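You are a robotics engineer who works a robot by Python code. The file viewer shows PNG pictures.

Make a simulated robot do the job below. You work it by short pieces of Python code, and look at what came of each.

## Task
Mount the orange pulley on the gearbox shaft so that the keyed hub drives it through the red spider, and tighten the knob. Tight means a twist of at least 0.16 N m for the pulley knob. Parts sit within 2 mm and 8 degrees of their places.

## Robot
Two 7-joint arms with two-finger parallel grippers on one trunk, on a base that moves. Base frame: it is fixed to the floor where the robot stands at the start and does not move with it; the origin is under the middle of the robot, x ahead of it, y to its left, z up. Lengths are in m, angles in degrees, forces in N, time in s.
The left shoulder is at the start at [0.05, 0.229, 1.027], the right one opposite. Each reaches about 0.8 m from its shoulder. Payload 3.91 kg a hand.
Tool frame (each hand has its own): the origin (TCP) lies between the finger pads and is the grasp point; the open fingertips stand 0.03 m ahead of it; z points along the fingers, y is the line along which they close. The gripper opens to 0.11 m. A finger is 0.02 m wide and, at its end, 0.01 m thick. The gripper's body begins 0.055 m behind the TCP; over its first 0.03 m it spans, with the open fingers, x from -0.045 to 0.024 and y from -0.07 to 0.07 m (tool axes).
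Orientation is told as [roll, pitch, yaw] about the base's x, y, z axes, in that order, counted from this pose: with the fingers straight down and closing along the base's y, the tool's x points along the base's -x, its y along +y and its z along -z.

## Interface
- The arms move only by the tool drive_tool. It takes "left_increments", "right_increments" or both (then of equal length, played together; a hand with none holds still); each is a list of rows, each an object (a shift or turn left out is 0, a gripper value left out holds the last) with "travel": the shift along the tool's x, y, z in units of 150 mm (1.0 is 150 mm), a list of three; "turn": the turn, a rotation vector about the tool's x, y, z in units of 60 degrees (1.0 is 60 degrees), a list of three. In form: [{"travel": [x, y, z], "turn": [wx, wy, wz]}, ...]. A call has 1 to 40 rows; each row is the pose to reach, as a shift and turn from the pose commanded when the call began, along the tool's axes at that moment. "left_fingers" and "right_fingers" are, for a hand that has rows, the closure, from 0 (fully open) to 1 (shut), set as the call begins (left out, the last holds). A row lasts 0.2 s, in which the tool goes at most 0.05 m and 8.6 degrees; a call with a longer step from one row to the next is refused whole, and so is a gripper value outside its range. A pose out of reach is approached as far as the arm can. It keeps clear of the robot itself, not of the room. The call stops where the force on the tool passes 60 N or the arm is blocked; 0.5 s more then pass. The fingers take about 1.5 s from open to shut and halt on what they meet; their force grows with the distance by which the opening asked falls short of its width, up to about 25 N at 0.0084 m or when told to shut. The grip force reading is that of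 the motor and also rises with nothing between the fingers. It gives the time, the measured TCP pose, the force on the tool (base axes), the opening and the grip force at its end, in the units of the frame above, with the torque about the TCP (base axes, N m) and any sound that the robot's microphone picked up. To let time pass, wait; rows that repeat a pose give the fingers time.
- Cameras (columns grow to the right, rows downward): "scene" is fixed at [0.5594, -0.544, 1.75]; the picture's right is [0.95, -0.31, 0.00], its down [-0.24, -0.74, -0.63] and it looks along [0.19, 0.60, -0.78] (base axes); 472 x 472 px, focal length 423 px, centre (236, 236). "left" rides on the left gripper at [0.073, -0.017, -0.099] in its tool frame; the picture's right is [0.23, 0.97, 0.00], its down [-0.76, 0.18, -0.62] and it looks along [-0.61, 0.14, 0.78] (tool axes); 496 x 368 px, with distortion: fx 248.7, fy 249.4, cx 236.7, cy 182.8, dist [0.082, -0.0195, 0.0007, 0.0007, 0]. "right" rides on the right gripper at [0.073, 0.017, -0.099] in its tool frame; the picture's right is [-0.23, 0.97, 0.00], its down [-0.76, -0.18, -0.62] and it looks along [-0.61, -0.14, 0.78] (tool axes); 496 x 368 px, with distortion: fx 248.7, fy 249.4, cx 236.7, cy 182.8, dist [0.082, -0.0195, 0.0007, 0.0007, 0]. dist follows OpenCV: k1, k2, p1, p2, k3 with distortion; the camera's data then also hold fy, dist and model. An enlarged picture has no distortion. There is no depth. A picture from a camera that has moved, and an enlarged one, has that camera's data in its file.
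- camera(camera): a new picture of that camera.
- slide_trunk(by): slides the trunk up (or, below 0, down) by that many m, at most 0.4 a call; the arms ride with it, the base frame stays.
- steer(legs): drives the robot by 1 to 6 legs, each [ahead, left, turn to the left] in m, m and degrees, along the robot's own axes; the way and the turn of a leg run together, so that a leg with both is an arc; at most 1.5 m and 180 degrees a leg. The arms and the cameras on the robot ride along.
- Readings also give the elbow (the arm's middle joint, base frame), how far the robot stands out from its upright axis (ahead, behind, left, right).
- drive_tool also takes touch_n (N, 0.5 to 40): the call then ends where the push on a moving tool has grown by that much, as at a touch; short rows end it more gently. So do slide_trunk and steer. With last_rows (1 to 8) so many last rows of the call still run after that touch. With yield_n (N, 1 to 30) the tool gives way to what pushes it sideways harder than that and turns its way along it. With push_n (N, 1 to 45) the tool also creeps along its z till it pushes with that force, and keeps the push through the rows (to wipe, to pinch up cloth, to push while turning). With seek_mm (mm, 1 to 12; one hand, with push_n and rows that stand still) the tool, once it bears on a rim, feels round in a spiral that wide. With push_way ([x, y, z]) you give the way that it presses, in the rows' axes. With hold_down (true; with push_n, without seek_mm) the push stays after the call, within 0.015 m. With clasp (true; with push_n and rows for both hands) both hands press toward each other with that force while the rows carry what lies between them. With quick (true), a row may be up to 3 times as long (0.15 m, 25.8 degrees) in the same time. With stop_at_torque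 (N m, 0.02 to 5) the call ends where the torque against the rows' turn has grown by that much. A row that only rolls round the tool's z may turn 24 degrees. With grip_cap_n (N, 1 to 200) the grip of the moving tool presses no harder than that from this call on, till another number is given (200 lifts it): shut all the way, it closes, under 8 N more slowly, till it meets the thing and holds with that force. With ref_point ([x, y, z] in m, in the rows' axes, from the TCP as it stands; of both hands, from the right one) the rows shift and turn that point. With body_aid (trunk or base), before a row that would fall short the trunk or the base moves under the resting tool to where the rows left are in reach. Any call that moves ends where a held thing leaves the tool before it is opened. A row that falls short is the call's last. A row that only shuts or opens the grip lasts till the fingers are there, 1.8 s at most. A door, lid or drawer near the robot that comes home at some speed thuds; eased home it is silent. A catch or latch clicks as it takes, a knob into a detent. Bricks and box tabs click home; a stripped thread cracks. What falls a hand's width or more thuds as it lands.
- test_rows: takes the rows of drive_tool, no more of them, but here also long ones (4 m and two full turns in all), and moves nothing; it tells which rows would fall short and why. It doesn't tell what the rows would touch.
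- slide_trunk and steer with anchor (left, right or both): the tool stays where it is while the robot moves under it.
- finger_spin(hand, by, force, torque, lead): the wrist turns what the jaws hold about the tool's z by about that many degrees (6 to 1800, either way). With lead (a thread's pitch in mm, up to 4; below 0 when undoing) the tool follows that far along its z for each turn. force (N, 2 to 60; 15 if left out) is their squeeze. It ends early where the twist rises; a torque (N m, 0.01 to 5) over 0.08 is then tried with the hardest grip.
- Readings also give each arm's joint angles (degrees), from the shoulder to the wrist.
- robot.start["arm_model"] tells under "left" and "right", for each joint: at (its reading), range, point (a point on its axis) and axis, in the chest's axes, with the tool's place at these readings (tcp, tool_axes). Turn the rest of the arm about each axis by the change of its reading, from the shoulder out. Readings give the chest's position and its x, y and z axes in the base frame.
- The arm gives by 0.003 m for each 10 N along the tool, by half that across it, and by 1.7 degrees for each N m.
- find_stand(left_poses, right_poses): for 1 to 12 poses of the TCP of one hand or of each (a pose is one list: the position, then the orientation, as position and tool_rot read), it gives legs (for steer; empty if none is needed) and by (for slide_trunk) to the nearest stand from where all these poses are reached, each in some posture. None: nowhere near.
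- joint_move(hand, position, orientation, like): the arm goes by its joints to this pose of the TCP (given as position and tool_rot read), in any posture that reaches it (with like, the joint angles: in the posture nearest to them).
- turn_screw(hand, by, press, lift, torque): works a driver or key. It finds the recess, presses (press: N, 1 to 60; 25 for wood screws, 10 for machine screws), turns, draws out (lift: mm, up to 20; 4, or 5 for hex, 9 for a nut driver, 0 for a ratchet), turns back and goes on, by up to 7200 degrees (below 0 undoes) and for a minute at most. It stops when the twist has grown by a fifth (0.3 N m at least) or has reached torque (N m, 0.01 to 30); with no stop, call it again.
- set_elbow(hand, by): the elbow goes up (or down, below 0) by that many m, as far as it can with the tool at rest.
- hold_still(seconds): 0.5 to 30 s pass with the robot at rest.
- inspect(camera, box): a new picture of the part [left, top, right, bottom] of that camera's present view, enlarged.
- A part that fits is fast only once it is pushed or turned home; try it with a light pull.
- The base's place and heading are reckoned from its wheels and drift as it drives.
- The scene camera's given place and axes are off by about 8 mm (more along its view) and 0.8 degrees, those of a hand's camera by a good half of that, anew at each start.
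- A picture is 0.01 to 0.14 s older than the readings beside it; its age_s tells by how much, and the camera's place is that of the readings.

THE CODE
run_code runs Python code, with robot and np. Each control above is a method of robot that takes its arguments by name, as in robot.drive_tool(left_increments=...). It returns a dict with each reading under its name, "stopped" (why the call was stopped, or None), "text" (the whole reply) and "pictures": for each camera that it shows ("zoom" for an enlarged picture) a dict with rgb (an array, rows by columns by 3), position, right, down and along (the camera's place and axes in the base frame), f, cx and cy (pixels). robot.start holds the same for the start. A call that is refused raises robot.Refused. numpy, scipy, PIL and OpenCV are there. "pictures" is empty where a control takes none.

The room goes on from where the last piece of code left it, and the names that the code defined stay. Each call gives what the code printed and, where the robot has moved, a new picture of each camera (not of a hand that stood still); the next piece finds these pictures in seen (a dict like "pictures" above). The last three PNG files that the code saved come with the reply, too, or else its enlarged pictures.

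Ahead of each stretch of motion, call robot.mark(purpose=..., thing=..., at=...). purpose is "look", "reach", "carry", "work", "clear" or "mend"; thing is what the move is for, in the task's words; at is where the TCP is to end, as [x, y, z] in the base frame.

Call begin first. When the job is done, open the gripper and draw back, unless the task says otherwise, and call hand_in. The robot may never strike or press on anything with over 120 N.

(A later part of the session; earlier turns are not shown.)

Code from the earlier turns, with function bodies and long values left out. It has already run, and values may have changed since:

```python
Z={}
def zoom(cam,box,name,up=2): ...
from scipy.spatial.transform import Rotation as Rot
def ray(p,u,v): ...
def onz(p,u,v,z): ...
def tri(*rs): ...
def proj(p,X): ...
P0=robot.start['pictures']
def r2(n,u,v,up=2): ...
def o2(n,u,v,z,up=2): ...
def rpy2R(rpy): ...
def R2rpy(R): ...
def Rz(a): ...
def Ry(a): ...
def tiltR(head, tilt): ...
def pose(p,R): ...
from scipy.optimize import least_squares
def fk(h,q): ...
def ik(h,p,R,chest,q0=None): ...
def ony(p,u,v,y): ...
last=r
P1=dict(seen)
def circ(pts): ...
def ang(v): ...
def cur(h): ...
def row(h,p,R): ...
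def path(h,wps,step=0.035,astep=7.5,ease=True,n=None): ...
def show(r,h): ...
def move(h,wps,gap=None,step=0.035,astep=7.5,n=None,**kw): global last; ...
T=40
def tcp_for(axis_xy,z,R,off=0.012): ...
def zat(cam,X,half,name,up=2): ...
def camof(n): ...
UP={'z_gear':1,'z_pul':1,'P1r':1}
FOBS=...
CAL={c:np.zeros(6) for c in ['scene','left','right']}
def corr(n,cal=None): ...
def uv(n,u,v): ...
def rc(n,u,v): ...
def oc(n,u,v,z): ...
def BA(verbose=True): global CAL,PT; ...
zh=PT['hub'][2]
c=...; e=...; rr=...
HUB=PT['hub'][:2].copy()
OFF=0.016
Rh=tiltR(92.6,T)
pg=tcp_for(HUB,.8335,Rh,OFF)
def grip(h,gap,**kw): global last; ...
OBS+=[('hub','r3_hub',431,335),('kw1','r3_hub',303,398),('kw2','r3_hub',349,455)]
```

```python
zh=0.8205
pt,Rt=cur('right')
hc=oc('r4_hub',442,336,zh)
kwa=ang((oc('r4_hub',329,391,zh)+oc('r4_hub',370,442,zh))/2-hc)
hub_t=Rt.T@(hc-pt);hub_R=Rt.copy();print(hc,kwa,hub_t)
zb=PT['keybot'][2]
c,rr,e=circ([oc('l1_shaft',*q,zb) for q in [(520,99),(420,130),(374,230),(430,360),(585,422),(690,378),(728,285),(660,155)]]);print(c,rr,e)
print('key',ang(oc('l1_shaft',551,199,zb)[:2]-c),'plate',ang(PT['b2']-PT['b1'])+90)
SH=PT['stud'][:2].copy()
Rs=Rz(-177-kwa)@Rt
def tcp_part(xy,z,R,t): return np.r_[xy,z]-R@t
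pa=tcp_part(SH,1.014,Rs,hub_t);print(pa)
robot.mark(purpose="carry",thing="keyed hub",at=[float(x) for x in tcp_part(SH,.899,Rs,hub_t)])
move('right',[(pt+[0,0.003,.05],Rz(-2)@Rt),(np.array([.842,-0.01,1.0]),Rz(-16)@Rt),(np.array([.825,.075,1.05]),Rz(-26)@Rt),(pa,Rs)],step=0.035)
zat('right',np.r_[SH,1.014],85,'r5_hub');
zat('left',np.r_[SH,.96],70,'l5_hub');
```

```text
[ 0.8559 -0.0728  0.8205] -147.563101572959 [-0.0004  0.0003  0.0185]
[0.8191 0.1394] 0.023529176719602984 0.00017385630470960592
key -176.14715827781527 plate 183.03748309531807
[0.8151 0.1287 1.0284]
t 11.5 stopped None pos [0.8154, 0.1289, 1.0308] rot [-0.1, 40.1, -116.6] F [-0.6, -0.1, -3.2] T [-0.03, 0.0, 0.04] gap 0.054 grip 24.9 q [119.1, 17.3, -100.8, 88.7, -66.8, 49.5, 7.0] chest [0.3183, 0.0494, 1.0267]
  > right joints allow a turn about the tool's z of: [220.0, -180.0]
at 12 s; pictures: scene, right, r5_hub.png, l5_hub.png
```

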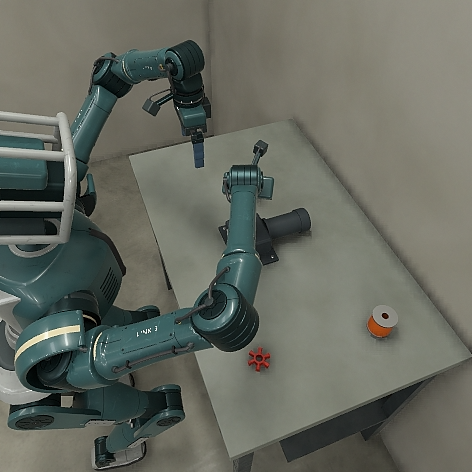

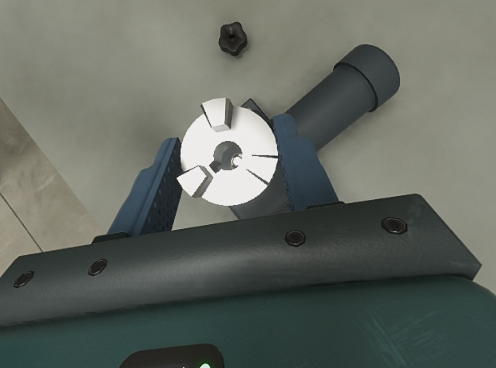

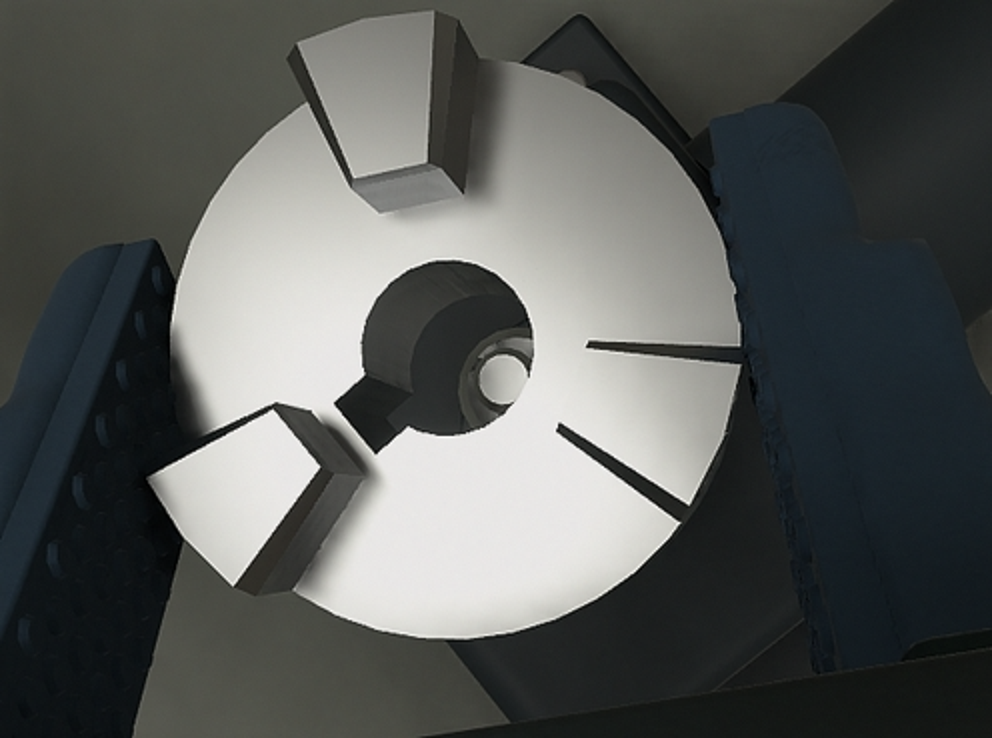

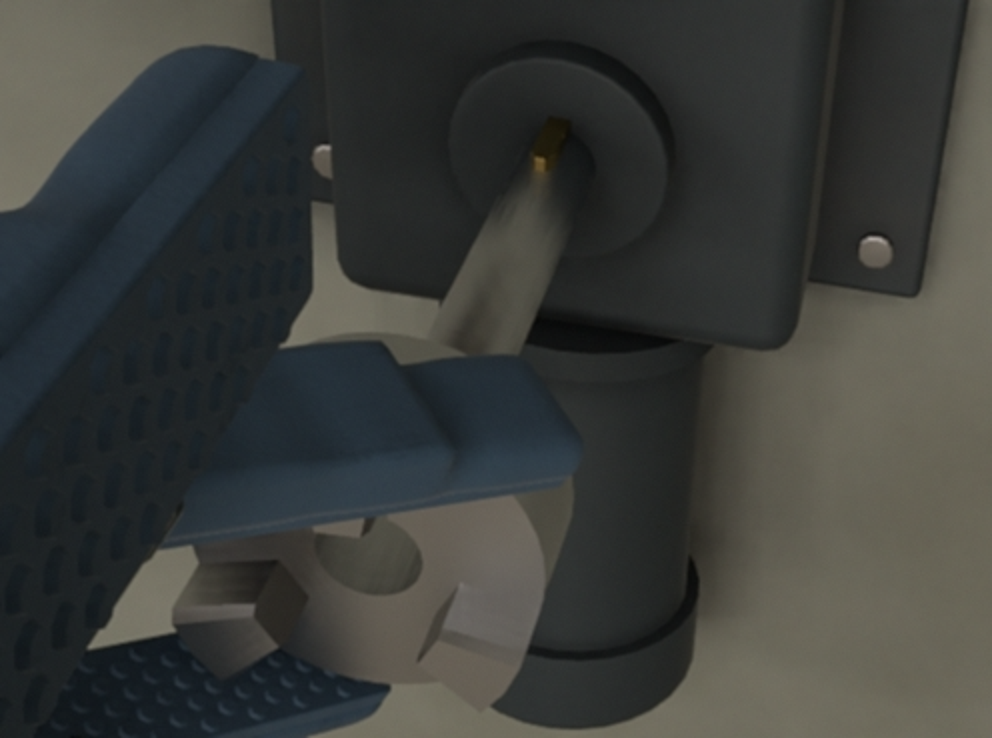

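```python
def zb_(cam,b,n):
    p=zoom(cam,b,n)
    if cam!='scene': p['tool']=cur(cam)
    return p
zb_('right',[200,134,264,182],'r5_bore');zb_('right',[201,15,265,63],'r5_knob')
OBS+=[('stud','r5_hub',504,379),('hub5','r5_hub',447.5,348),('hub5','l5_hub',368,552)]
BA()
pt,Rt=cur('right');print('hub by grip',pt+Rt@hub_t)
z5=(pt+Rt@hub_t)[2]
print('top',oc('r5_hub',447.5,348,z5),'stud',oc('r5_hub',504,379,PT['stud'][2]))
```

```text
{'scene': array([ 0.0024,  0.0061, -0.0087,  0.0023,  0.0001, -0.0004]), 'left': array([0.0012, 0.0006, 0.0042, 0.0064, 0.0025, 0.0015]), 'right': array([ 0.0061,  0.0022,  0.0013, -0.0025, -0.0014, -0.0036])} finger [-0.0001 -0.0001 -0.0009 -0.0001] [0.0001 0.0003 0.001  0.0004]
b1 [0.778  0.0657 0.8117] [0.0005 0.0006 0.0011]
b2 [0.7707 0.2079 0.811 ] [0.0007 0.0007 0.0014]
hub [ 0.8552 -0.0733  0.8199] [0.0003 0.0005 0.0013]
hub5 [0.8207 0.137  1.0147] [0.0004 0.0004 0.0012]
j1 [ 0.8287 -0.0805  0.8207] [0.0006 0.0007 0.0016]
j2 [ 0.8463 -0.0476  0.82  ] [0.0005 0.0005 0.0013]
keybot [0.8095 0.1386 0.8762] [0.0007 0.0005 0.0014]
keytop [0.8095 0.1384 0.8957] [0.0005 0.0005 0.0012]
knob [0.9015 0.3027 0.8186] [0.001  0.0009 0.0017]
kw1 [ 0.8437 -0.077   0.8198] [0.0003 0.0005 0.0013]
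kw2 [ 0.8471 -0.0824  0.8198] [0.0003 0.0005 0.0014]
spi [ 0.7324 -0.1942  0.8122] [0.0007 0.0006 0.0016]
stud [0.8211 0.1384 0.9759] [0.0004 0.0004 0.0012]
big res [(('knob', 'r1_knob'), array([-0.4, -1.4])), (('b2', 'P1r'), array([0.8, 1.7]))]
hub by grip [0.8209 0.1391 1.0164]
top [0.821  0.1369 1.0164] stud [0.8211 0.1381 0.9759]
at 12 s; pictures: r5_bore.png, r5_knob.png
```

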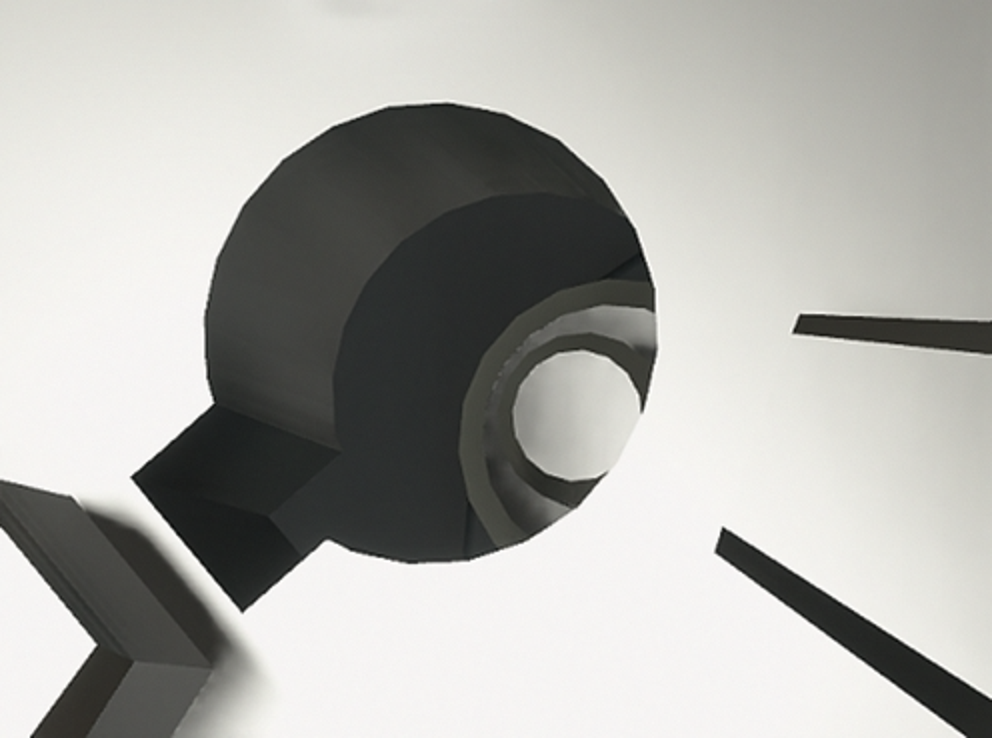

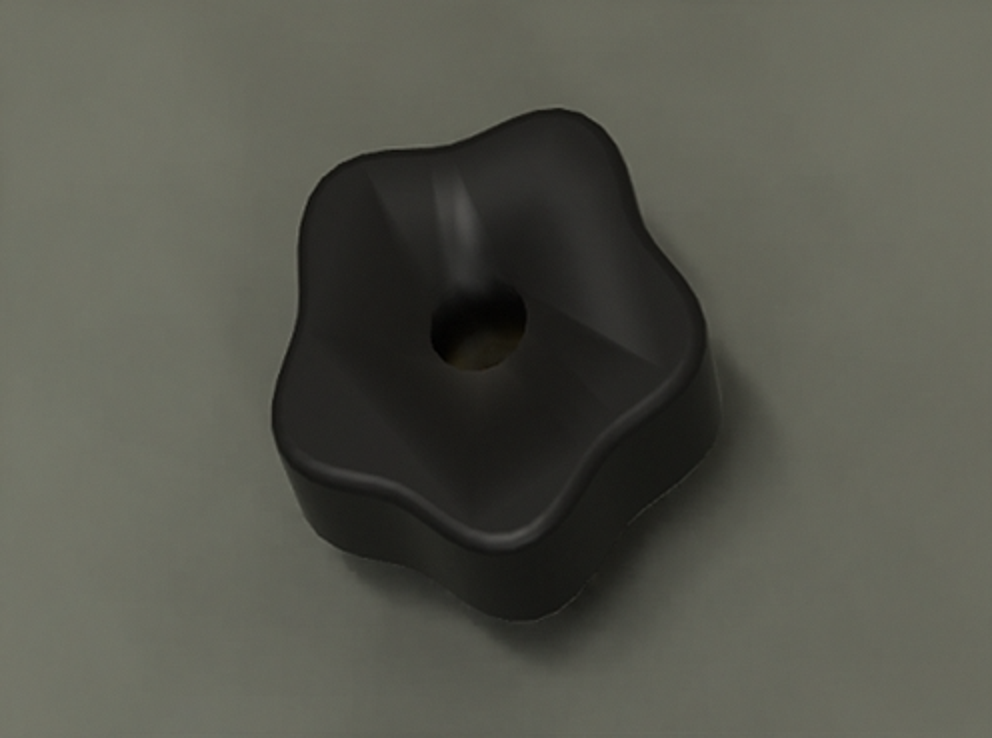

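```python
Z['P0r']=P0['right'];Z['P0r']['tool']=(np.array(robot.start['right_position']),rpy2R(robot.start['right_tool_rot']))
for n in ['P0r','P1r','r2_hub','r3_hub','r4_hub','r5_hub','r5_bore']:
    p=Z[n];t,R=p['tool'];M=np.stack([p['right'],p['down'],p['along']],1)
    print(n,p['position'],t,R.T@(p['position']-t),Rot.from_matrix(R.T@M).as_euler('xyz',degrees=True))
for i in range(3):
    r=robot.camera(camera='right');print(r.get('right_position'),r['pictures']['right']['position'])
print(r['text'])
for dz in [.021,.022,.023]:
    print(circ([oc('r5_bore',*q,z5-dz) for q in [(338,450),(335,375),(360,297),(402,243),(470,202),(540,192),(590,203),(625,218)]]))
print(circ([oc('r5_bore',*q,z5) for q in [(205,320),(242,207),(335,127),(447,102),(557,140),(635,228),(657,345),(575,507),(470,559),(329,540),(215,402)]]))
print(oc('r5_bore',578,415,PT['stud'][2]),oc('r5_bore',512,415,PT['stud'][2]))
```

```text
P0r [ 0.2603 -0.1005  1.2218] [ 0.3322 -0.1171  1.122 ] [ 0.0721  0.0169 -0.0996] [-38.6621  -0.1645 103.1731]
P1r [ 0.5788 -0.0512  1.2206] [ 0.6514 -0.0672  1.1204] [ 0.0724  0.0164 -0.1003] [-38.501   -0.0269 103.2095]
r2_hub [ 0.8625 -0.093   1.0279] [ 0.8456 -0.0853  0.9043] [ 0.0729  0.0162 -0.1002] [-38.3458  -0.0592 103.1313]
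r3_hub [ 0.8734 -0.0897  0.9578] [ 0.8561 -0.0842  0.8349] [ 0.0742  0.0169 -0.0982] [-38.5422   0.1057 103.278 ]
r4_hub [ 0.8733 -0.0897  0.9579] [ 0.8561 -0.0843  0.8349] [ 0.0744  0.0168 -0.0982] [-38.5528   0.1175 103.2732]
r5_hub [0.8281 0.1137 1.1538] [0.8154 0.1289 1.0308] [ 0.0732  0.018  -0.0992] [-38.5416   0.0241 103.1584]
r5_bore [0.8281 0.1137 1.1538] [0.8154 0.1289 1.0308] [ 0.0732  0.018  -0.0992] [-38.5416   0.0241 103.1584]
None [0.8281 0.1137 1.1538]
None [0.8281 0.1137 1.1538]
None [0.8281 0.1137 1.1538]
taken
(array([0.8211, 0.1368]), np.float64(0.00823462277106425), np.float64(5.642773556042267e-05))
(array([0.8211, 0.137 ]), np.float64(0.008287345724105024), np.float64(5.6789019488019e-05))
(array([0.821 , 0.1372]), np.float64(0.008340068677367645), np.float64(5.715030341505265e-05))
(array([0.821 , 0.1369]), np.float64(0.00825599998556279), np.float64(2.58170648645368e-05))
[0.8211 0.1381 0.9759] [0.8186 0.14   0.9759]
at 12 s; pictures: none, as the robot has not moved
```

```python
OBS+=[('knob','r5_knob',479,326)]
pt,Rt=cur('right')
d=np.array([0.0001,0.0012,0])
move('right',[(pt+d+[0,0,-.014],Rt),(pt+d+[0,0,-.090],Rt)],step=0.01,touch_n=10)
zb_('right',[150,90,320,216],'r6_hub')
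zat('left',np.r_[SH,.93],60,'l6_hub');
```

```text
t 15.7 stopped None pos [0.8147, 0.131, 0.9379] rot [-0.1, 40.1, -116.6] F [1.1, -2.0, -3.7] T [-0.05, 0.01, 0.02] gap 0.054 grip 24.4 q [112.8, 17.2, -108.0, 94.4, -77.2, 38.9, 13.1] chest [0.3183, 0.0493, 1.0267]
  > right joints allow a turn about the tool's z of: [230.0, -180.0]
at 16 s; pictures: scene, right, r6_hub.png, l6_hub.png
```

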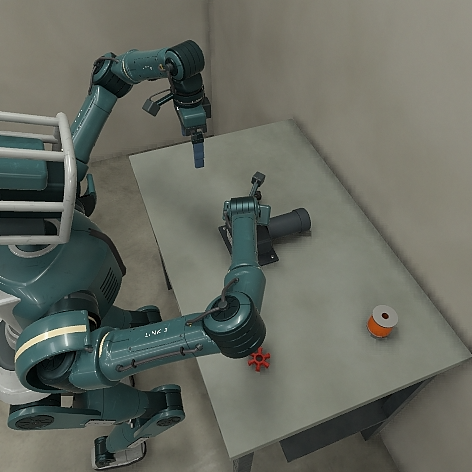

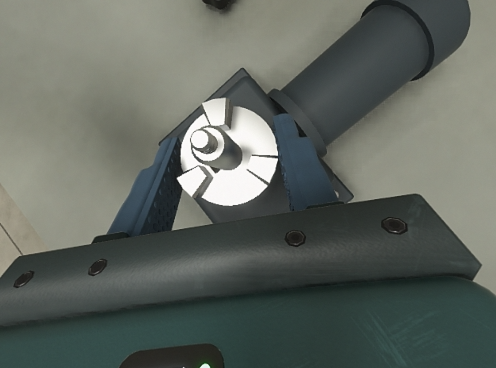

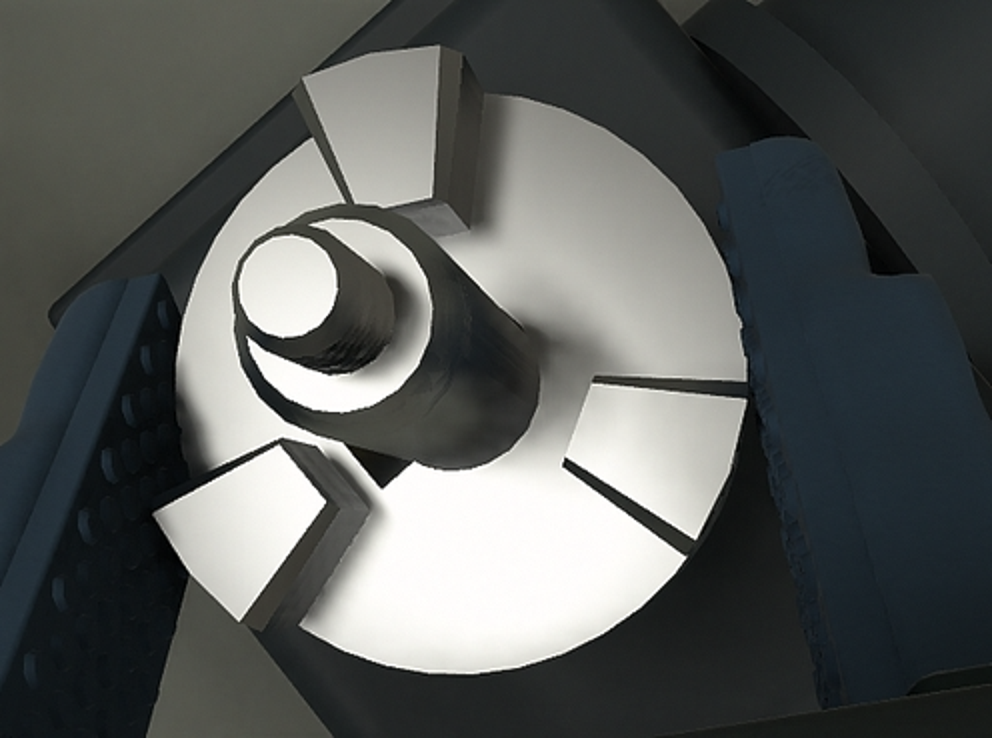

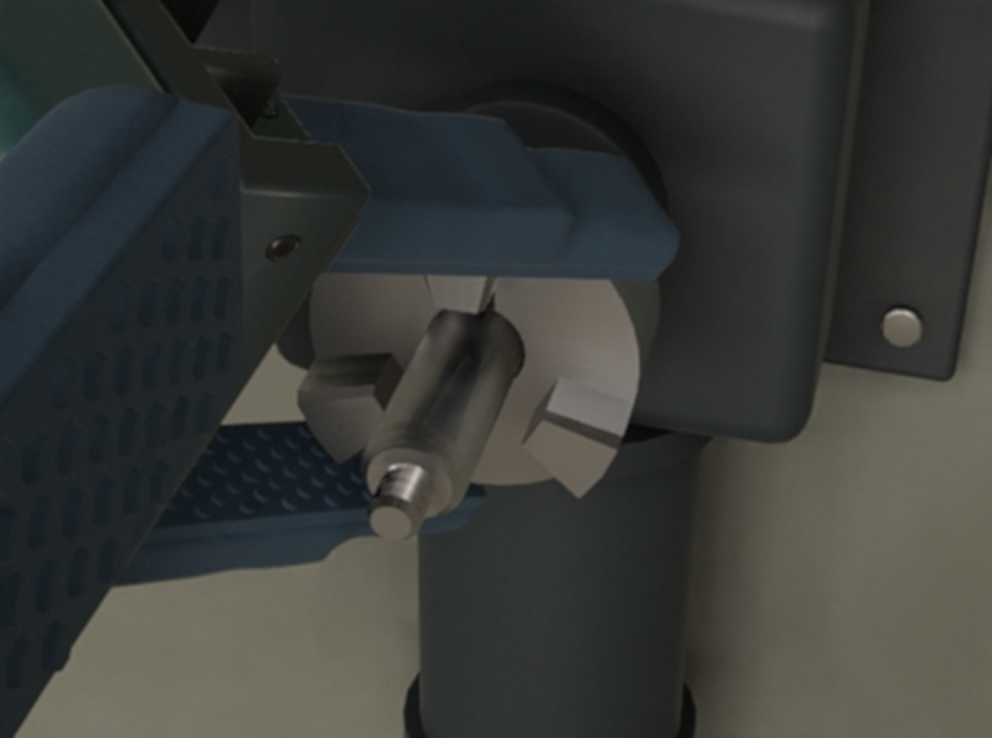

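```python
OBS+=[('stud','r6_hub',288,286)]
pt,Rt=cur('right')
move('right',[(pt+[0.0002,-0.0004,-.032],Rt)],step=0.003,touch_n=9)
zb_('right',[150,90,320,216],'r7_hub')
zat('left',np.r_[SH,.92],60,'l7_hub');
```

```text
t 18.8 stopped stopped in row 12 (right hand): the force on the tool changed by as much as was asked; the commanded pose now lies on the row's line, as far along as the tool got pos [0.8136, 0.1288, 0.9121] rot [-0.1, 40.5, -116.7] F [0.5, 0.6, -1.6] T [0.03, -0.02, 0.01] gap 0.054 grip 25.7 q [111.6, 16.9, -111.2, 95.6, -80.2, 34.6, 15.2] chest [0.3182, 0.0492, 1.0265]
  > right joints allow a turn about the tool's z of: [230.0, -190.0]
  > stopped in row 12 (right hand): the force on the tool changed by as much as was asked; the commanded pose now lies on the row's line, as far along as the tool got
at 19 s; pictures: scene, right, r7_hub.png, l7_hub.png
```

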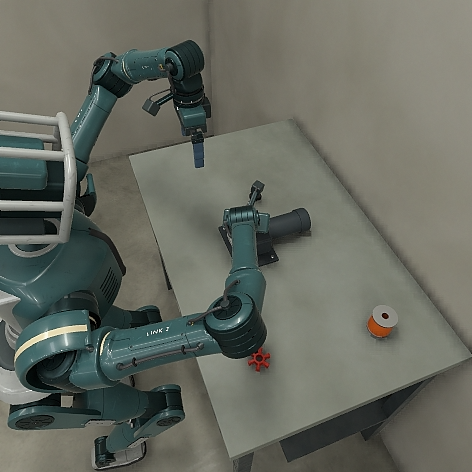

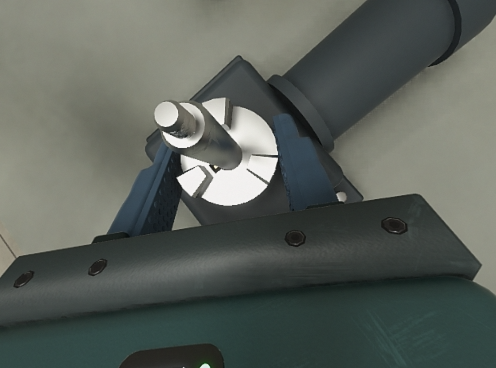

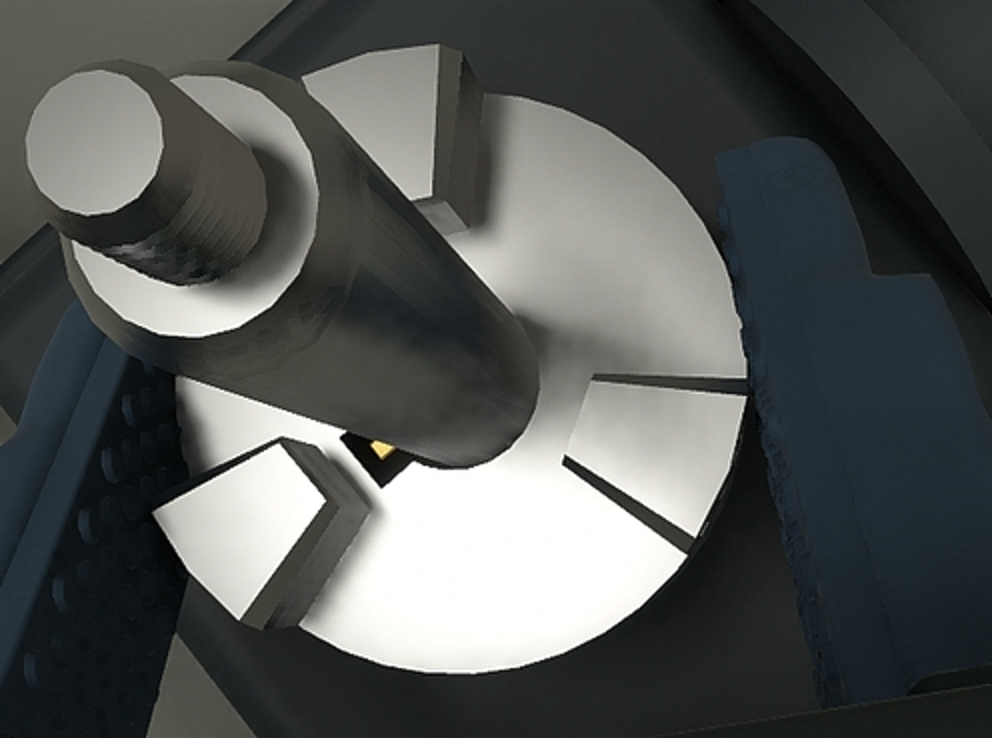

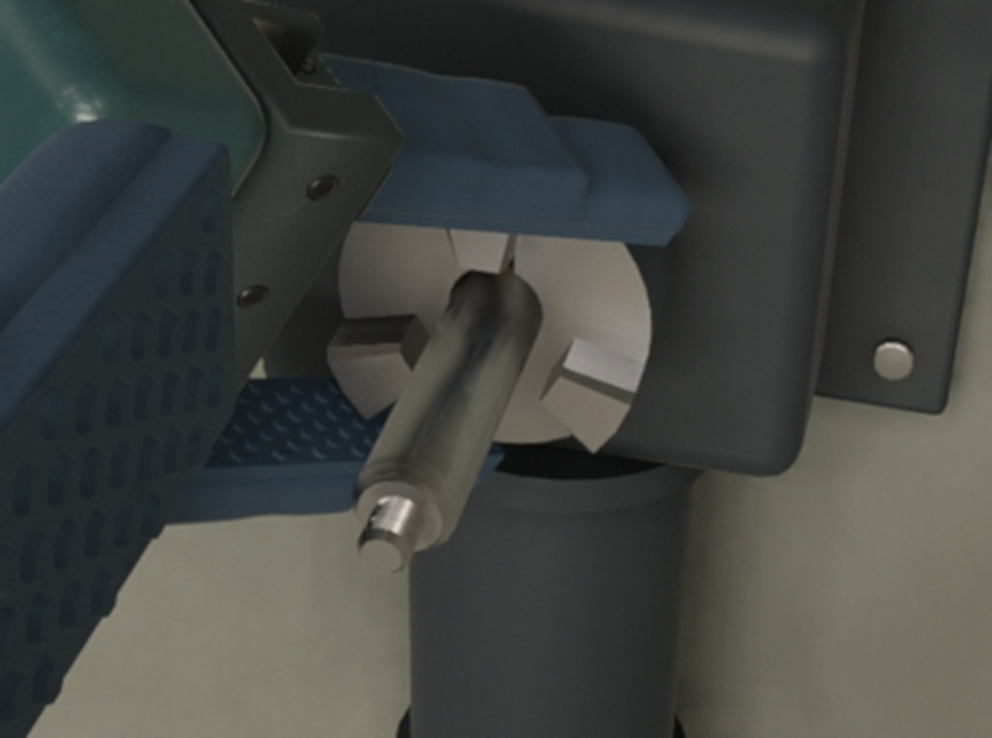

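```python
OBS+=[('stud','r7_hub',94,142)]
BA(False);print(PT['stud'],PT['spi'],PT['hub'],PT['keybot'],CAL['right'])
def move(h,wps,gap=None,step=0.035,astep=7.5,n=None,wait=0,**kw):
    global last
    rows=[{"travel":[0,0,0]}]*wait+[row(h,*x) for x in path(h,wps,step,astep,n=n)]
    a={h+'_increments':rows}
    if gap is not None: a[h+'_fingers']=float(np.clip(1-gap/0.11,0,1))
    last=robot.drive_tool(**a,**kw);show(last,h);return last
SPI=PT['spi'][:2].copy();SH=PT['stud'][:2].copy()
pt,Rt=cur('right');hub_seat=(pt,Rt)
Rp=tiltR(93.2,T)
back=pt+np.array([-0.028,-0.058,0.02])
robot.mark(purpose="clear",thing="keyed hub",at=[float(x) for x in back])
move('right',[(back,Rt)],gap=0.08,wait=2,step=0.025)
zb_('right',[130,0,300,126],'r8_hub')
robot.mark(purpose="reach",thing="red spider",at=[float(x) for x in tcp_for(SPI,.830,Rp,0.018)])
move('right',[(np.array([0.755,-0.06,0.925]),tiltR(78,T)),(tcp_for(SPI,.872,Rp,0.018),Rp)],step=0.04)
zb_('right',[165,95,325,214],'r9_spi');
zat('left',np.r_[SH,.92],45,'l9_hub');
```

```text
[0.8204 0.138  0.9785] [ 0.7321 -0.195   0.8142] [ 0.8554 -0.0742  0.8218] [0.81   0.1379 0.8773] [ 0.0068  0.0024 -0.0002 -0.0048 -0.0046 -0.0033]
t 21.4 stopped None pos [0.7865, 0.0714, 0.9334] rot [0.0, 40.0, -116.7] F [0.5, 0.0, -0.9] T [0.02, 0.01, 0.02] gap 0.0801 grip 0.0 q [115.9, 28.5, -111.1, 107.4, -80.0, 37.0, 14.8] chest [0.3181, 0.0492, 1.0266]
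  > right joints allow a turn about the tool's z of: [230.0, -180.0]
t 23.7 stopped None pos [0.733, -0.2036, 0.8699] rot [0.0, 40.2, -86.9] F [-0.3, -0.2, 0.9] T [-0.01, -0.01, 0.02] gap 0.0801 grip 0.1 q [100.4, 73.3, -104.7, 106.3, -51.0, 67.0, -69.9] chest [0.3183, 0.0484, 1.0276]
  > right joints allow a turn about the tool's z of: [250.0, -100.0]
at 24 s; pictures: scene, right, r8_hub.png, r9_spi.png, l9_hub.png
```

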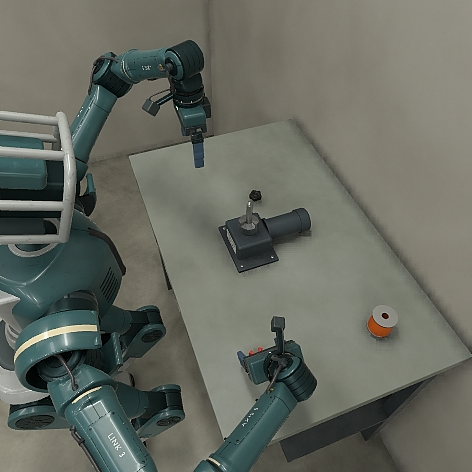

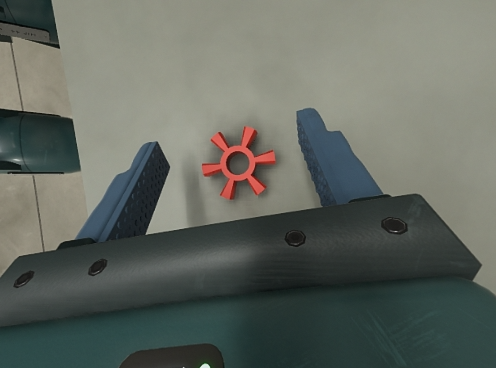

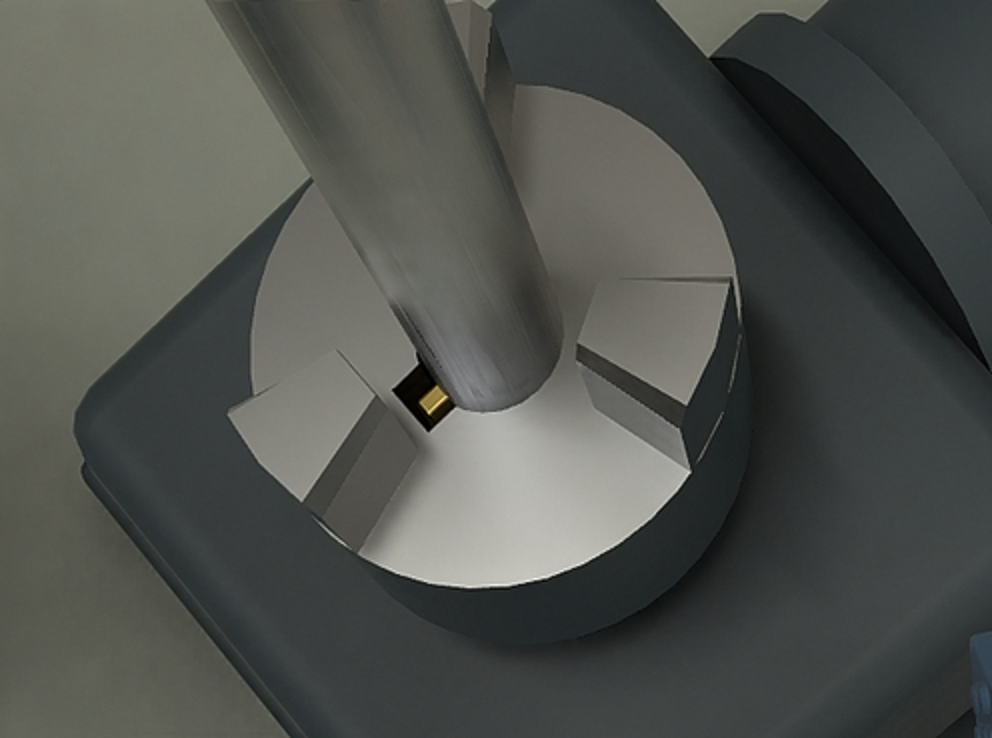

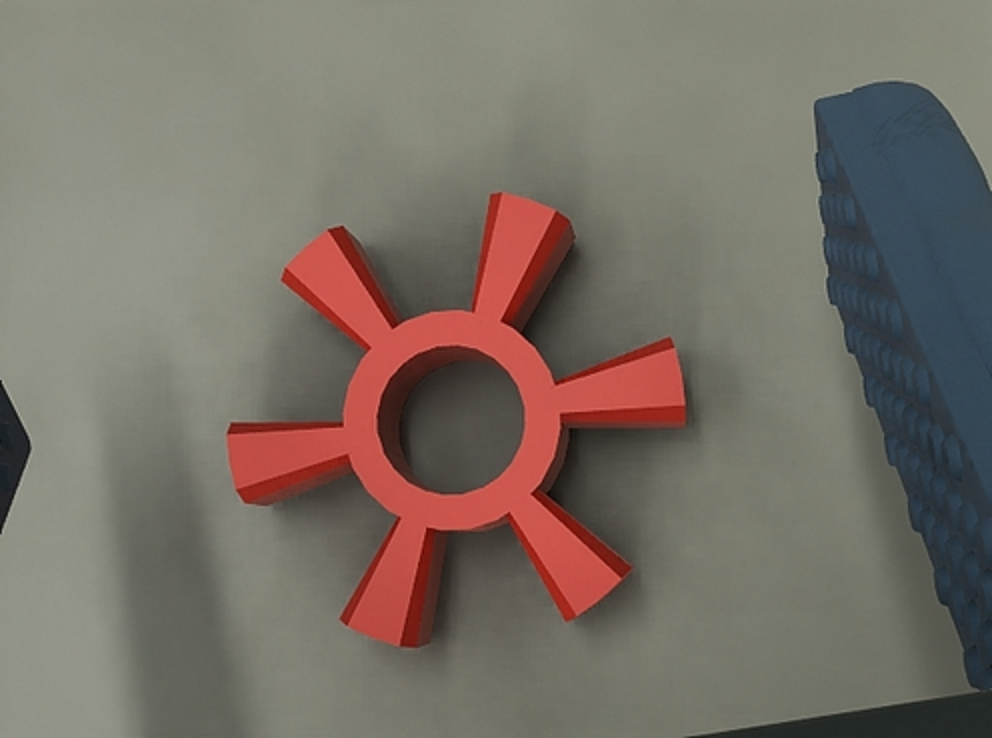

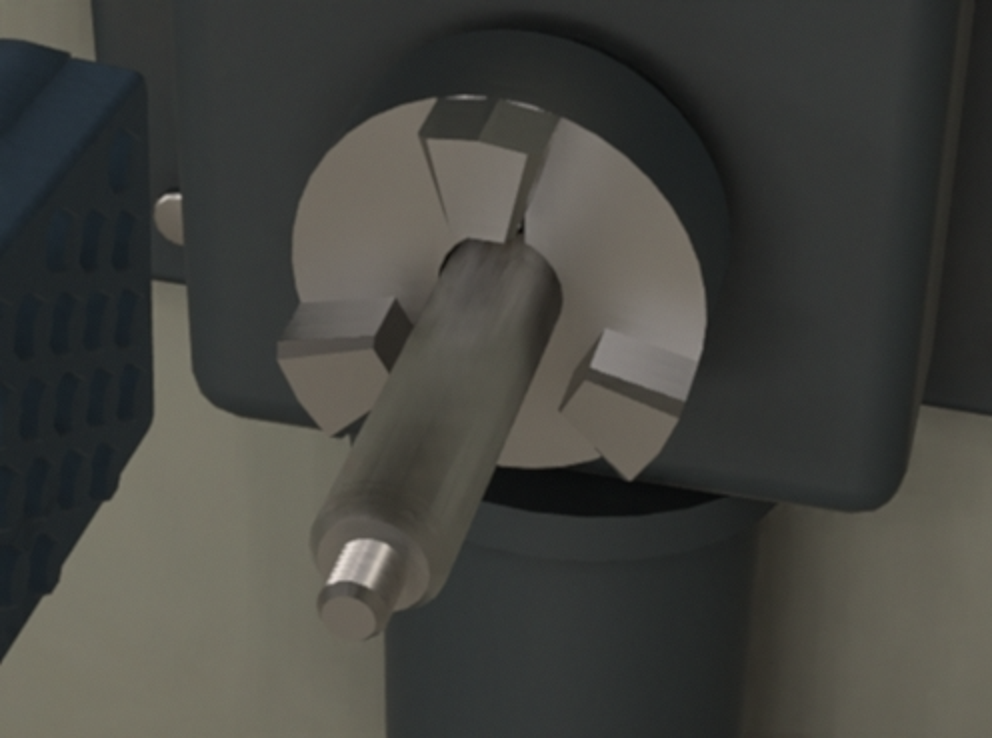

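```python
OBS+=[('spi','r9_spi',451,420)]
def nominal(h,names):
    ts=[];Ms=[]
    for n in names:
        p=Z[n];t,R=p['tool'];M=np.stack([p['right'],p['down'],p['along']],1)
        ts.append(R.T@(p['position']-t));Ms.append(R.T@M)
    return np.mean(ts,0),Rot.from_matrix(np.array(Ms)).mean().as_matrix()
tn,Mn=nominal('right',['P0r','P1r','r2_hub','r3_hub','r5_hub','r6_hub','r7_hub','r8_hub','r9_spi']);print(tn)
NOM={'right':(np.array([0.073,0.017,-0.0992]),Mn)}
S=np.diag([1.,-1,1]);NOM['left']=(S@NOM['right'][0],S@Mn@np.diag([-1.,1,1]))
def view(n): return 'r1' if n=='P1r' else ('s' if camof(n)=='scene' else {'r4':'r3'}.get(n.split('_')[0],n.split('_')[0]))
NZ={}
def corr(n,cal=None,nz=None):
    p=dict(Z[n]);x=(CAL if cal is None else cal)[camof(n)]+(NZ if nz is None else nz).get(view(n),0)
    M=np.stack([p['right'],p['down'],p['along']],1)
    p['position']=p['position']+M@x[:3];M=M@Rot.from_rotvec(x[3:]).as_matrix()
    p['right'],p['down'],p['along']=M.T;return p
def intool(n,cal=None):
    p=dict(Z[n]);x=(CAL if cal is None else cal)[camof(n)];t,M=NOM[camof(n)]
    p['position']=t+M@x[:3];M=M@Rot.from_rotvec(x[3:]).as_matrix()
    p['right'],p['down'],p['along']=M.T;return p
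def toolof(n):  # tool pose that goes with the corrected picture
    a=corr(n);b=intool(n);Ma=np.stack([a['right'],a['down'],a['along']],1);Mb=np.stack([b['right'],b['down'],b['along']],1)
    R=Ma@Mb.T;return a['position']-R@b['position'],R
def BA(verbose=True):
    global CAL,PT,NZ
    names=sorted({o[0] for o in OBS});vs=sorted({view(o[1]) for o in OBS}-{'s'});nv=len(vs)
    X0=[tri(*[rc(*o[1:]) for o in OBS if o[0]==k])[0] for k in names]
    def unp(x): return {'scene':x[:6],'left':x[6:12],'right':x[12:18]},x[18:22],dict(zip(vs,x[22:22+6*nv].reshape(-1,6))),dict(zip(names,x[22+6*nv:].reshape(-1,3)))
    def f(x):
        cal,fg,nz,X=unp(x);res=[];pc={n:corr(n,cal,nz) for n in {o[1] for o in OBS}}
        for k,n,u,v in OBS:
            p=pc[n];dd=(X[k]-p['position'])@p['along']
            res+=list((proj(p,X[k])[0]-uv(n,u,v))/np.hypot(0.8,0.0001*p['f']/dd))
        for n,u,v,sx,sy,g in FOBS:
            p=intool(n,cal);Xf=np.array([fg[3]+sx*(0.0097+fg[0]),sy*(g/2+0.0002+fg[1]),0.03+fg[2]]);dd=(Xf-p['position'])@p['along']
            res+=list((proj(p,Xf)[0]-uv(n,u,v))/p['f']*dd/0.0002)
        res+=list(cal['scene']/np.array([.008,.008,.012,.012,.012,.012]))
        for c in ['left','right']: res+=list(cal[c]/np.array([.004,.004,.006,.007,.007,.007]))
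        for v in vs: res+=list(nz[v]/np.array([.0006]*3+[.0015]*3))
        res+=list(fg/np.array([.0005,.0004,.002,.0003]))
        return np.array(res)
    s=least_squares(f,np.r_[np.zeros(22+6*nv),np.ravel(X0)],x_scale=0.001,loss='soft_l1',f_scale=2)
    CAL,fg,NZ,PT=unp(s.x)
    sd=np.sqrt(np.diag(np.linalg.inv(s.jac.T@s.jac)));_,fsd,_,Xsd=unp(sd)
    if verbose:
        print(CAL,'finger',fg,fsd)
        for k in names: print(k,PT[k],Xsd[k])
        print('big res',[(o[:2],s.fun[2*i:2*i+2].round(1)) for i,o in enumerate(OBS+FOBS) if np.abs(s.fun[2*i:2*i+2]).max()>1.5])
BA()
zs=PT['spi'][2]
c=oc('r9_spi',451,420,zs);print(c,[(round(ang(oc('r9_spi',*q,zs)-c),1),round(np.linalg.norm(oc('r9_spi',*q,zs)-c),4)) for q in [(682,376),(530,199),(305,246),(229,462),(372,639),(599,602)]])
print(toolof('r9_spi')[0],R2rpy(toolof('r9_spi')[1]))
z8=.899
c,rr,e=circ([oc('r8_hub',*q,z8) for q in [(520,84),(650,130),(735,270),(690,470),(600,555),(480,588),(360,551),(251,340),(312,180)]]);print(c,rr,e)
print([round(ang(oc('r8_hub',*q,z8)[:2]-c),1) for q in [(360,551),(690,470),(516,85),(410.5,411)]])
```

```text
[ 0.0733  0.0171 -0.0993]
{'scene': array([-0.0053,  0.0042, -0.0123,  0.0016,  0.0067, -0.0045]), 'left': array([ 0.0013, -0.0009,  0.0021, -0.0009,  0.0001,  0.0002]), 'right': array([ 0.0059,  0.0028, -0.0013, -0.0055, -0.0044, -0.0044])} finger [-0.      0.0001 -0.002  -0.0001] [0.0001 0.0003 0.0009 0.0003]
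b1 [0.778  0.0645 0.8147] [0.0005 0.0006 0.0012]
b2 [0.7708 0.2064 0.8148] [0.0006 0.0007 0.0014]
hub [ 0.8551 -0.0744  0.8235] [0.0004 0.0006 0.0014]
hub5 [0.8195 0.1367 1.0177] [0.0004 0.0005 0.0015]
j1 [ 0.8287 -0.0816  0.8239] [0.0005 0.0006 0.0015]
j2 [ 0.8461 -0.0487  0.8236] [0.0004 0.0006 0.0014]
keybot [0.8089 0.1374 0.8796] [0.0005 0.0005 0.0013]
keytop [0.8088 0.1372 0.899 ] [0.0004 0.0005 0.0012]
knob [0.9014 0.301  0.8221] [0.0007 0.0009 0.0016]
kw1 [ 0.8436 -0.078   0.8233] [0.0004 0.0006 0.0014]
kw2 [ 0.8469 -0.0833  0.8234] [0.0004 0.0006 0.0014]
spi [ 0.7322 -0.1954  0.8157] [0.0005 0.0007 0.0015]
stud [0.8196 0.1376 0.9797] [0.0004 0.0005 0.0011]
big res [(('keytop', 'z_shaft'), array([0. , 1.7]))]
[ 0.7322 -0.1954  0.8157] [(3.1, np.float64(0.0267)), (63.2, np.float64(0.0268)), (123.1, np.float64(0.0268)), (-177.0, np.float64(0.0268)), (-116.9, np.float64(0.0269)), (-57.7, np.float64(0.0269))]
[ 0.7335 -0.2038  0.8692] [ -0.0135  40.1728 -86.9798]
[0.8179 0.1392] 0.027706120918579973 0.0001703858553948593
[-158.9, -72.6, 47.2, -175.2]
at 24 s; pictures: none, as the robot has not moved
```

```python
SPI=PT['spi'][:2].copy();SH=PT['stud'][:2].copy()
Rp=tiltR(93.1,T)
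pg=tcp_for(SPI,.8313,Rp,0.017)+(cur('right')[0]-toolof('r9_spi')[0])
move('right',[(pg,Rp)],step=0.012,gap=0.07)
print(last['right_wrist_force'])
if last['right_wrist_force'][2]<3:
    grip('right',0)
zb_('right',[150,90,320,216],'r10_spi');
```

```text
t 25.2 stopped None pos [0.7324, -0.2078, 0.8312] rot [0.1, 40.2, -86.9] F [-0.1, -1.0, -1.0] T [0.01, 0.01, 0.01] gap 0.0703 grip 0.1 q [95.6, 73.0, -106.0, 105.4, -52.2, 63.0, -73.8] chest [0.3182, 0.0484, 1.0276]
  > right joints allow a turn about the tool's z of: [250.0, -100.0]
[-0.1, -1.0, -1.0]
t 26.2 stopped None pos [0.7325, -0.2078, 0.8311] rot [0.1, 40.2, -86.9] F [-0.2, 0.5, -1.1] T [0.02, 0.02, 0.02] gap 0.0524 grip 24.6 q [95.6, 73.0, -106.0, 105.4, -52.2, 63.0, -73.8] chest [0.3182, 0.0484, 1.0276]
  > left_mean force: [-0.22, 0.03, -0.23]
  > right_mean force: [-0.08, 0.13, 0.21]
  > right joints allow a turn about the tool's z of: [250.0, -100.0]
at 26 s; pictures: scene, right, r10_spi.png
```

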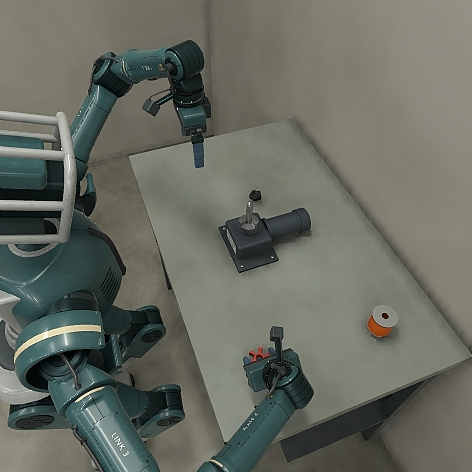

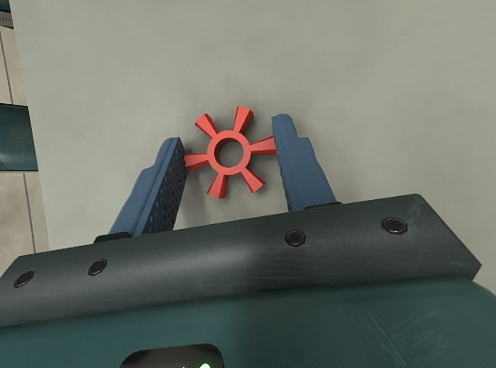

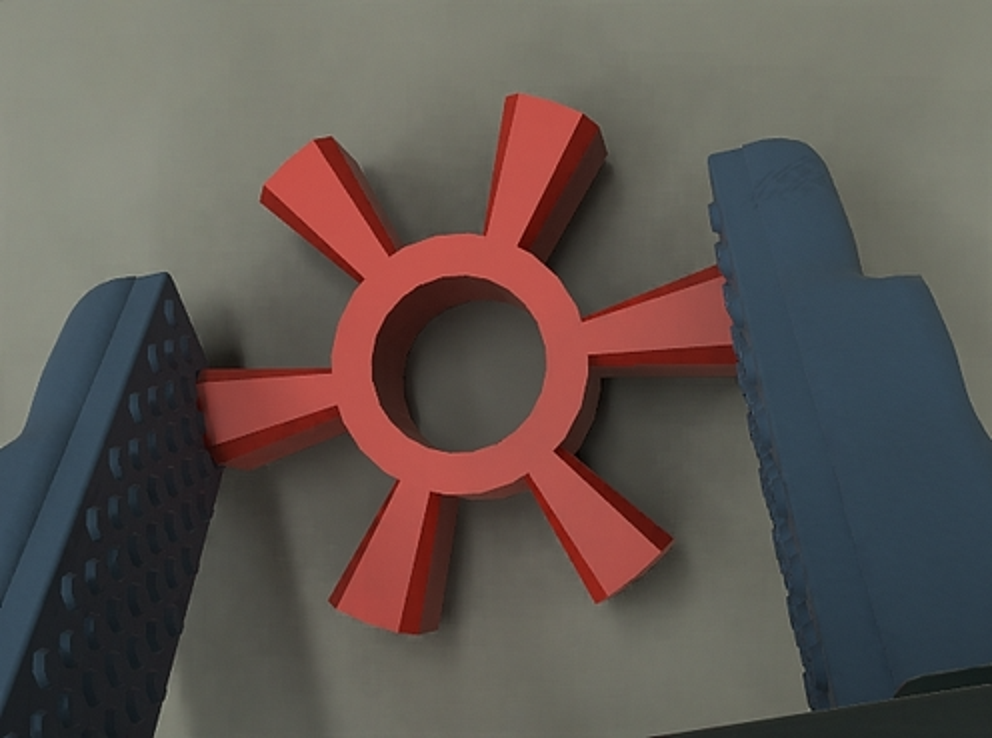

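```python
pt,Rt=cur('right');pc,Rc=toolof('r10_spi')
c=oc('r10_spi',459,364,zs);A=[ang(oc('r10_spi',*q,zs)-c) for q in [(552,100),(287,159),(367,624),(636,580)]];print(c,A)
spi_t=Rc.T@(c-pc);print(spi_t)
a0=np.mean([(a+30)%60-30 for a in A]);print(a0)
Rs=Rz(-25.75-a0)@Rt
pa=tcp_part(SH,1.005,Rs,spi_t)
robot.mark(purpose="carry",thing="red spider",at=[float(x) for x in tcp_part(SH,.914,Rs,spi_t)])
move('right',[(pt+[0.002,0.005,.045],Rz(-1)@Rt),(np.array([.77,-0.06,.98]),Rz(-14)@Rt),(np.array([.802,.07,1.035]),Rz(-25)@Rt),(pa,Rs)],step=0.037)
zb_('right',[150,90,320,216],'r11_spi');
zat('left',np.r_[SH,.97],55,'l11_spi');
```

```text
[ 0.7329 -0.196   0.8157] [63.43711445918918, 123.18919578718354, -116.645018051283, -57.46438251371145]
[-0.0025 -0.      0.02  ]
3.1292274203445682
t 29.2 stopped None pos [0.8123, 0.1304, 1.0202] rot [0.0, 40.1, -115.7] F [0.6, 0.5, -0.6] T [-0.02, 0.0, -0.01] gap 0.0524 grip 25.2 q [121.1, 17.1, -105.1, 89.8, -63.4, 45.6, 4.9] chest [0.3187, 0.0475, 1.0267]
  > right joints allow a turn about the tool's z of: [220.0, -180.0]
at 29 s; pictures: scene, right, r11_spi.png, l11_spi.png
```

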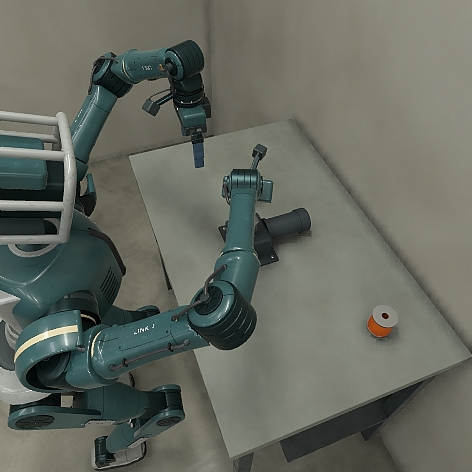

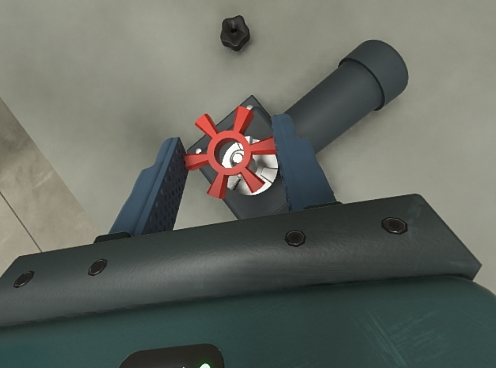

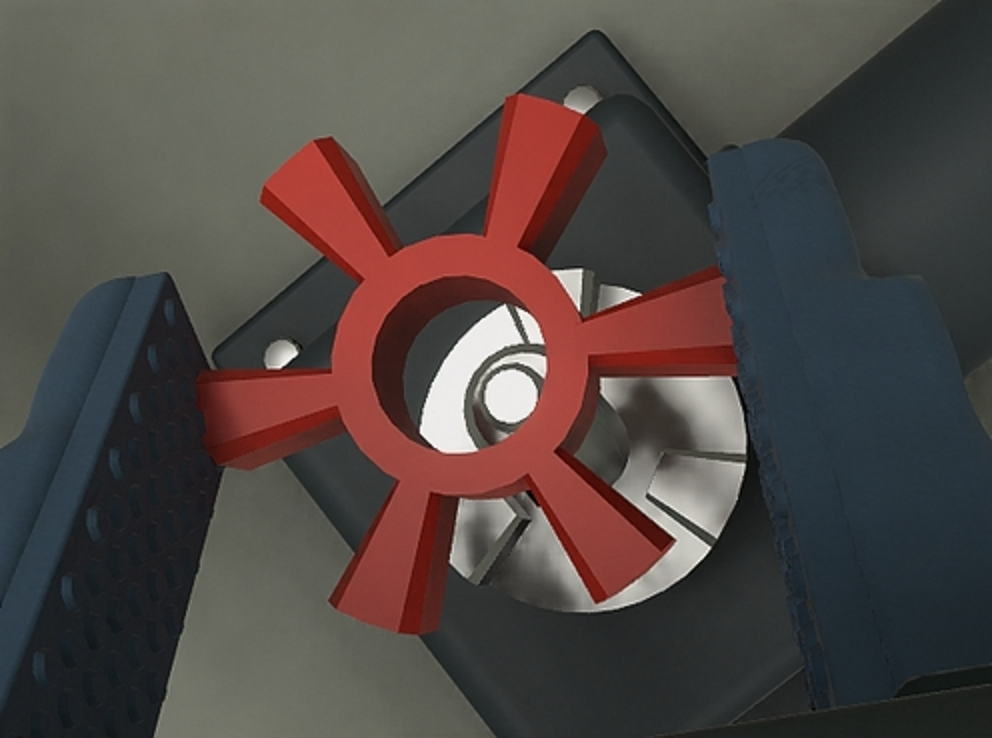

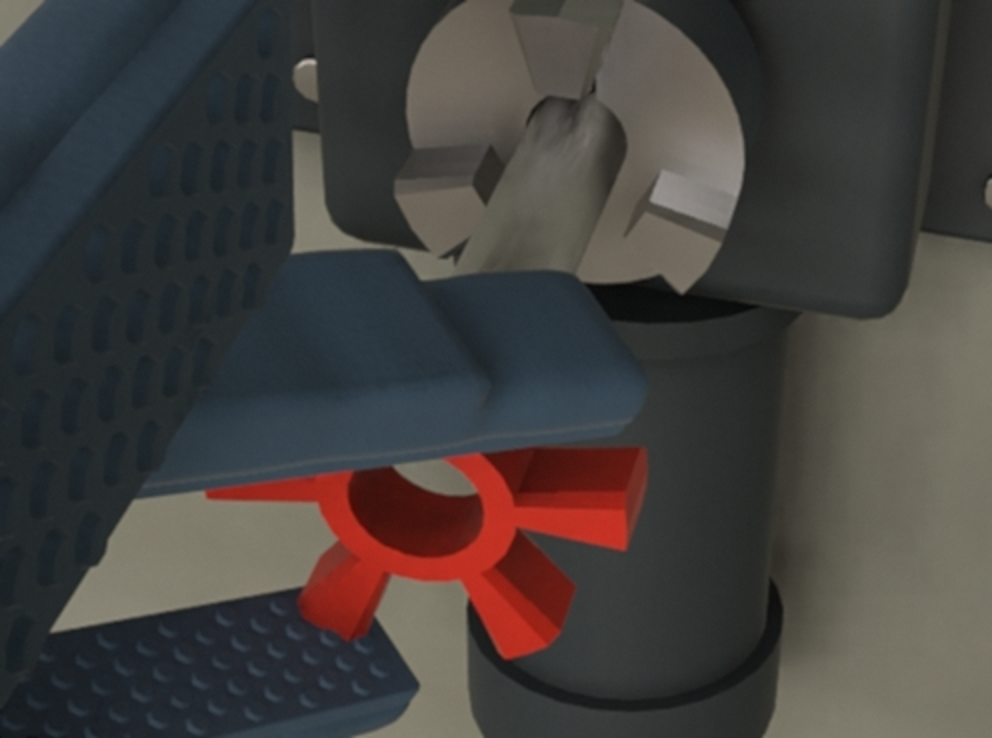

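```python
pt,Rt=cur('right');pc,Rc=toolof('r11_spi')
sc=pc+Rc@spi_t;st=oc('r11_spi',511,395,PT['stud'][2]);print(sc,oc('r11_spi',459,364.5,sc[2]),st)
d=st-sc;d[2]=0
assert np.linalg.norm(d)<0.004
move('right',[(pt+d+[0,0,-.012],Rt),(pt+d+[0,0,-.073],Rt)],step=0.01,touch_n=6)
zb_('right',[150,90,320,216],'r12_spi');
zat('left',np.r_[SH,.93],50,'l12_spi');
```

```text
[0.8179 0.139  1.0029] [0.8179 0.139  1.0029] [0.819  0.1376 0.9797]
t 32.7 stopped None pos [0.8137, 0.1263, 0.9477] rot [-0.1, 40.1, -115.7] F [-0.7, -0.3, -0.3] T [-0.03, -0.02, -0.02] gap 0.0524 grip 24.7 q [117.4, 16.7, -112.4, 94.3, -69.5, 35.6, 8.2] chest [0.3179, 0.0485, 1.0274]
  > right joints allow a turn about the tool's z of: [230.0, -180.0]
at 33 s; pictures: scene, right, r12_spi.png, l12_spi.png
```

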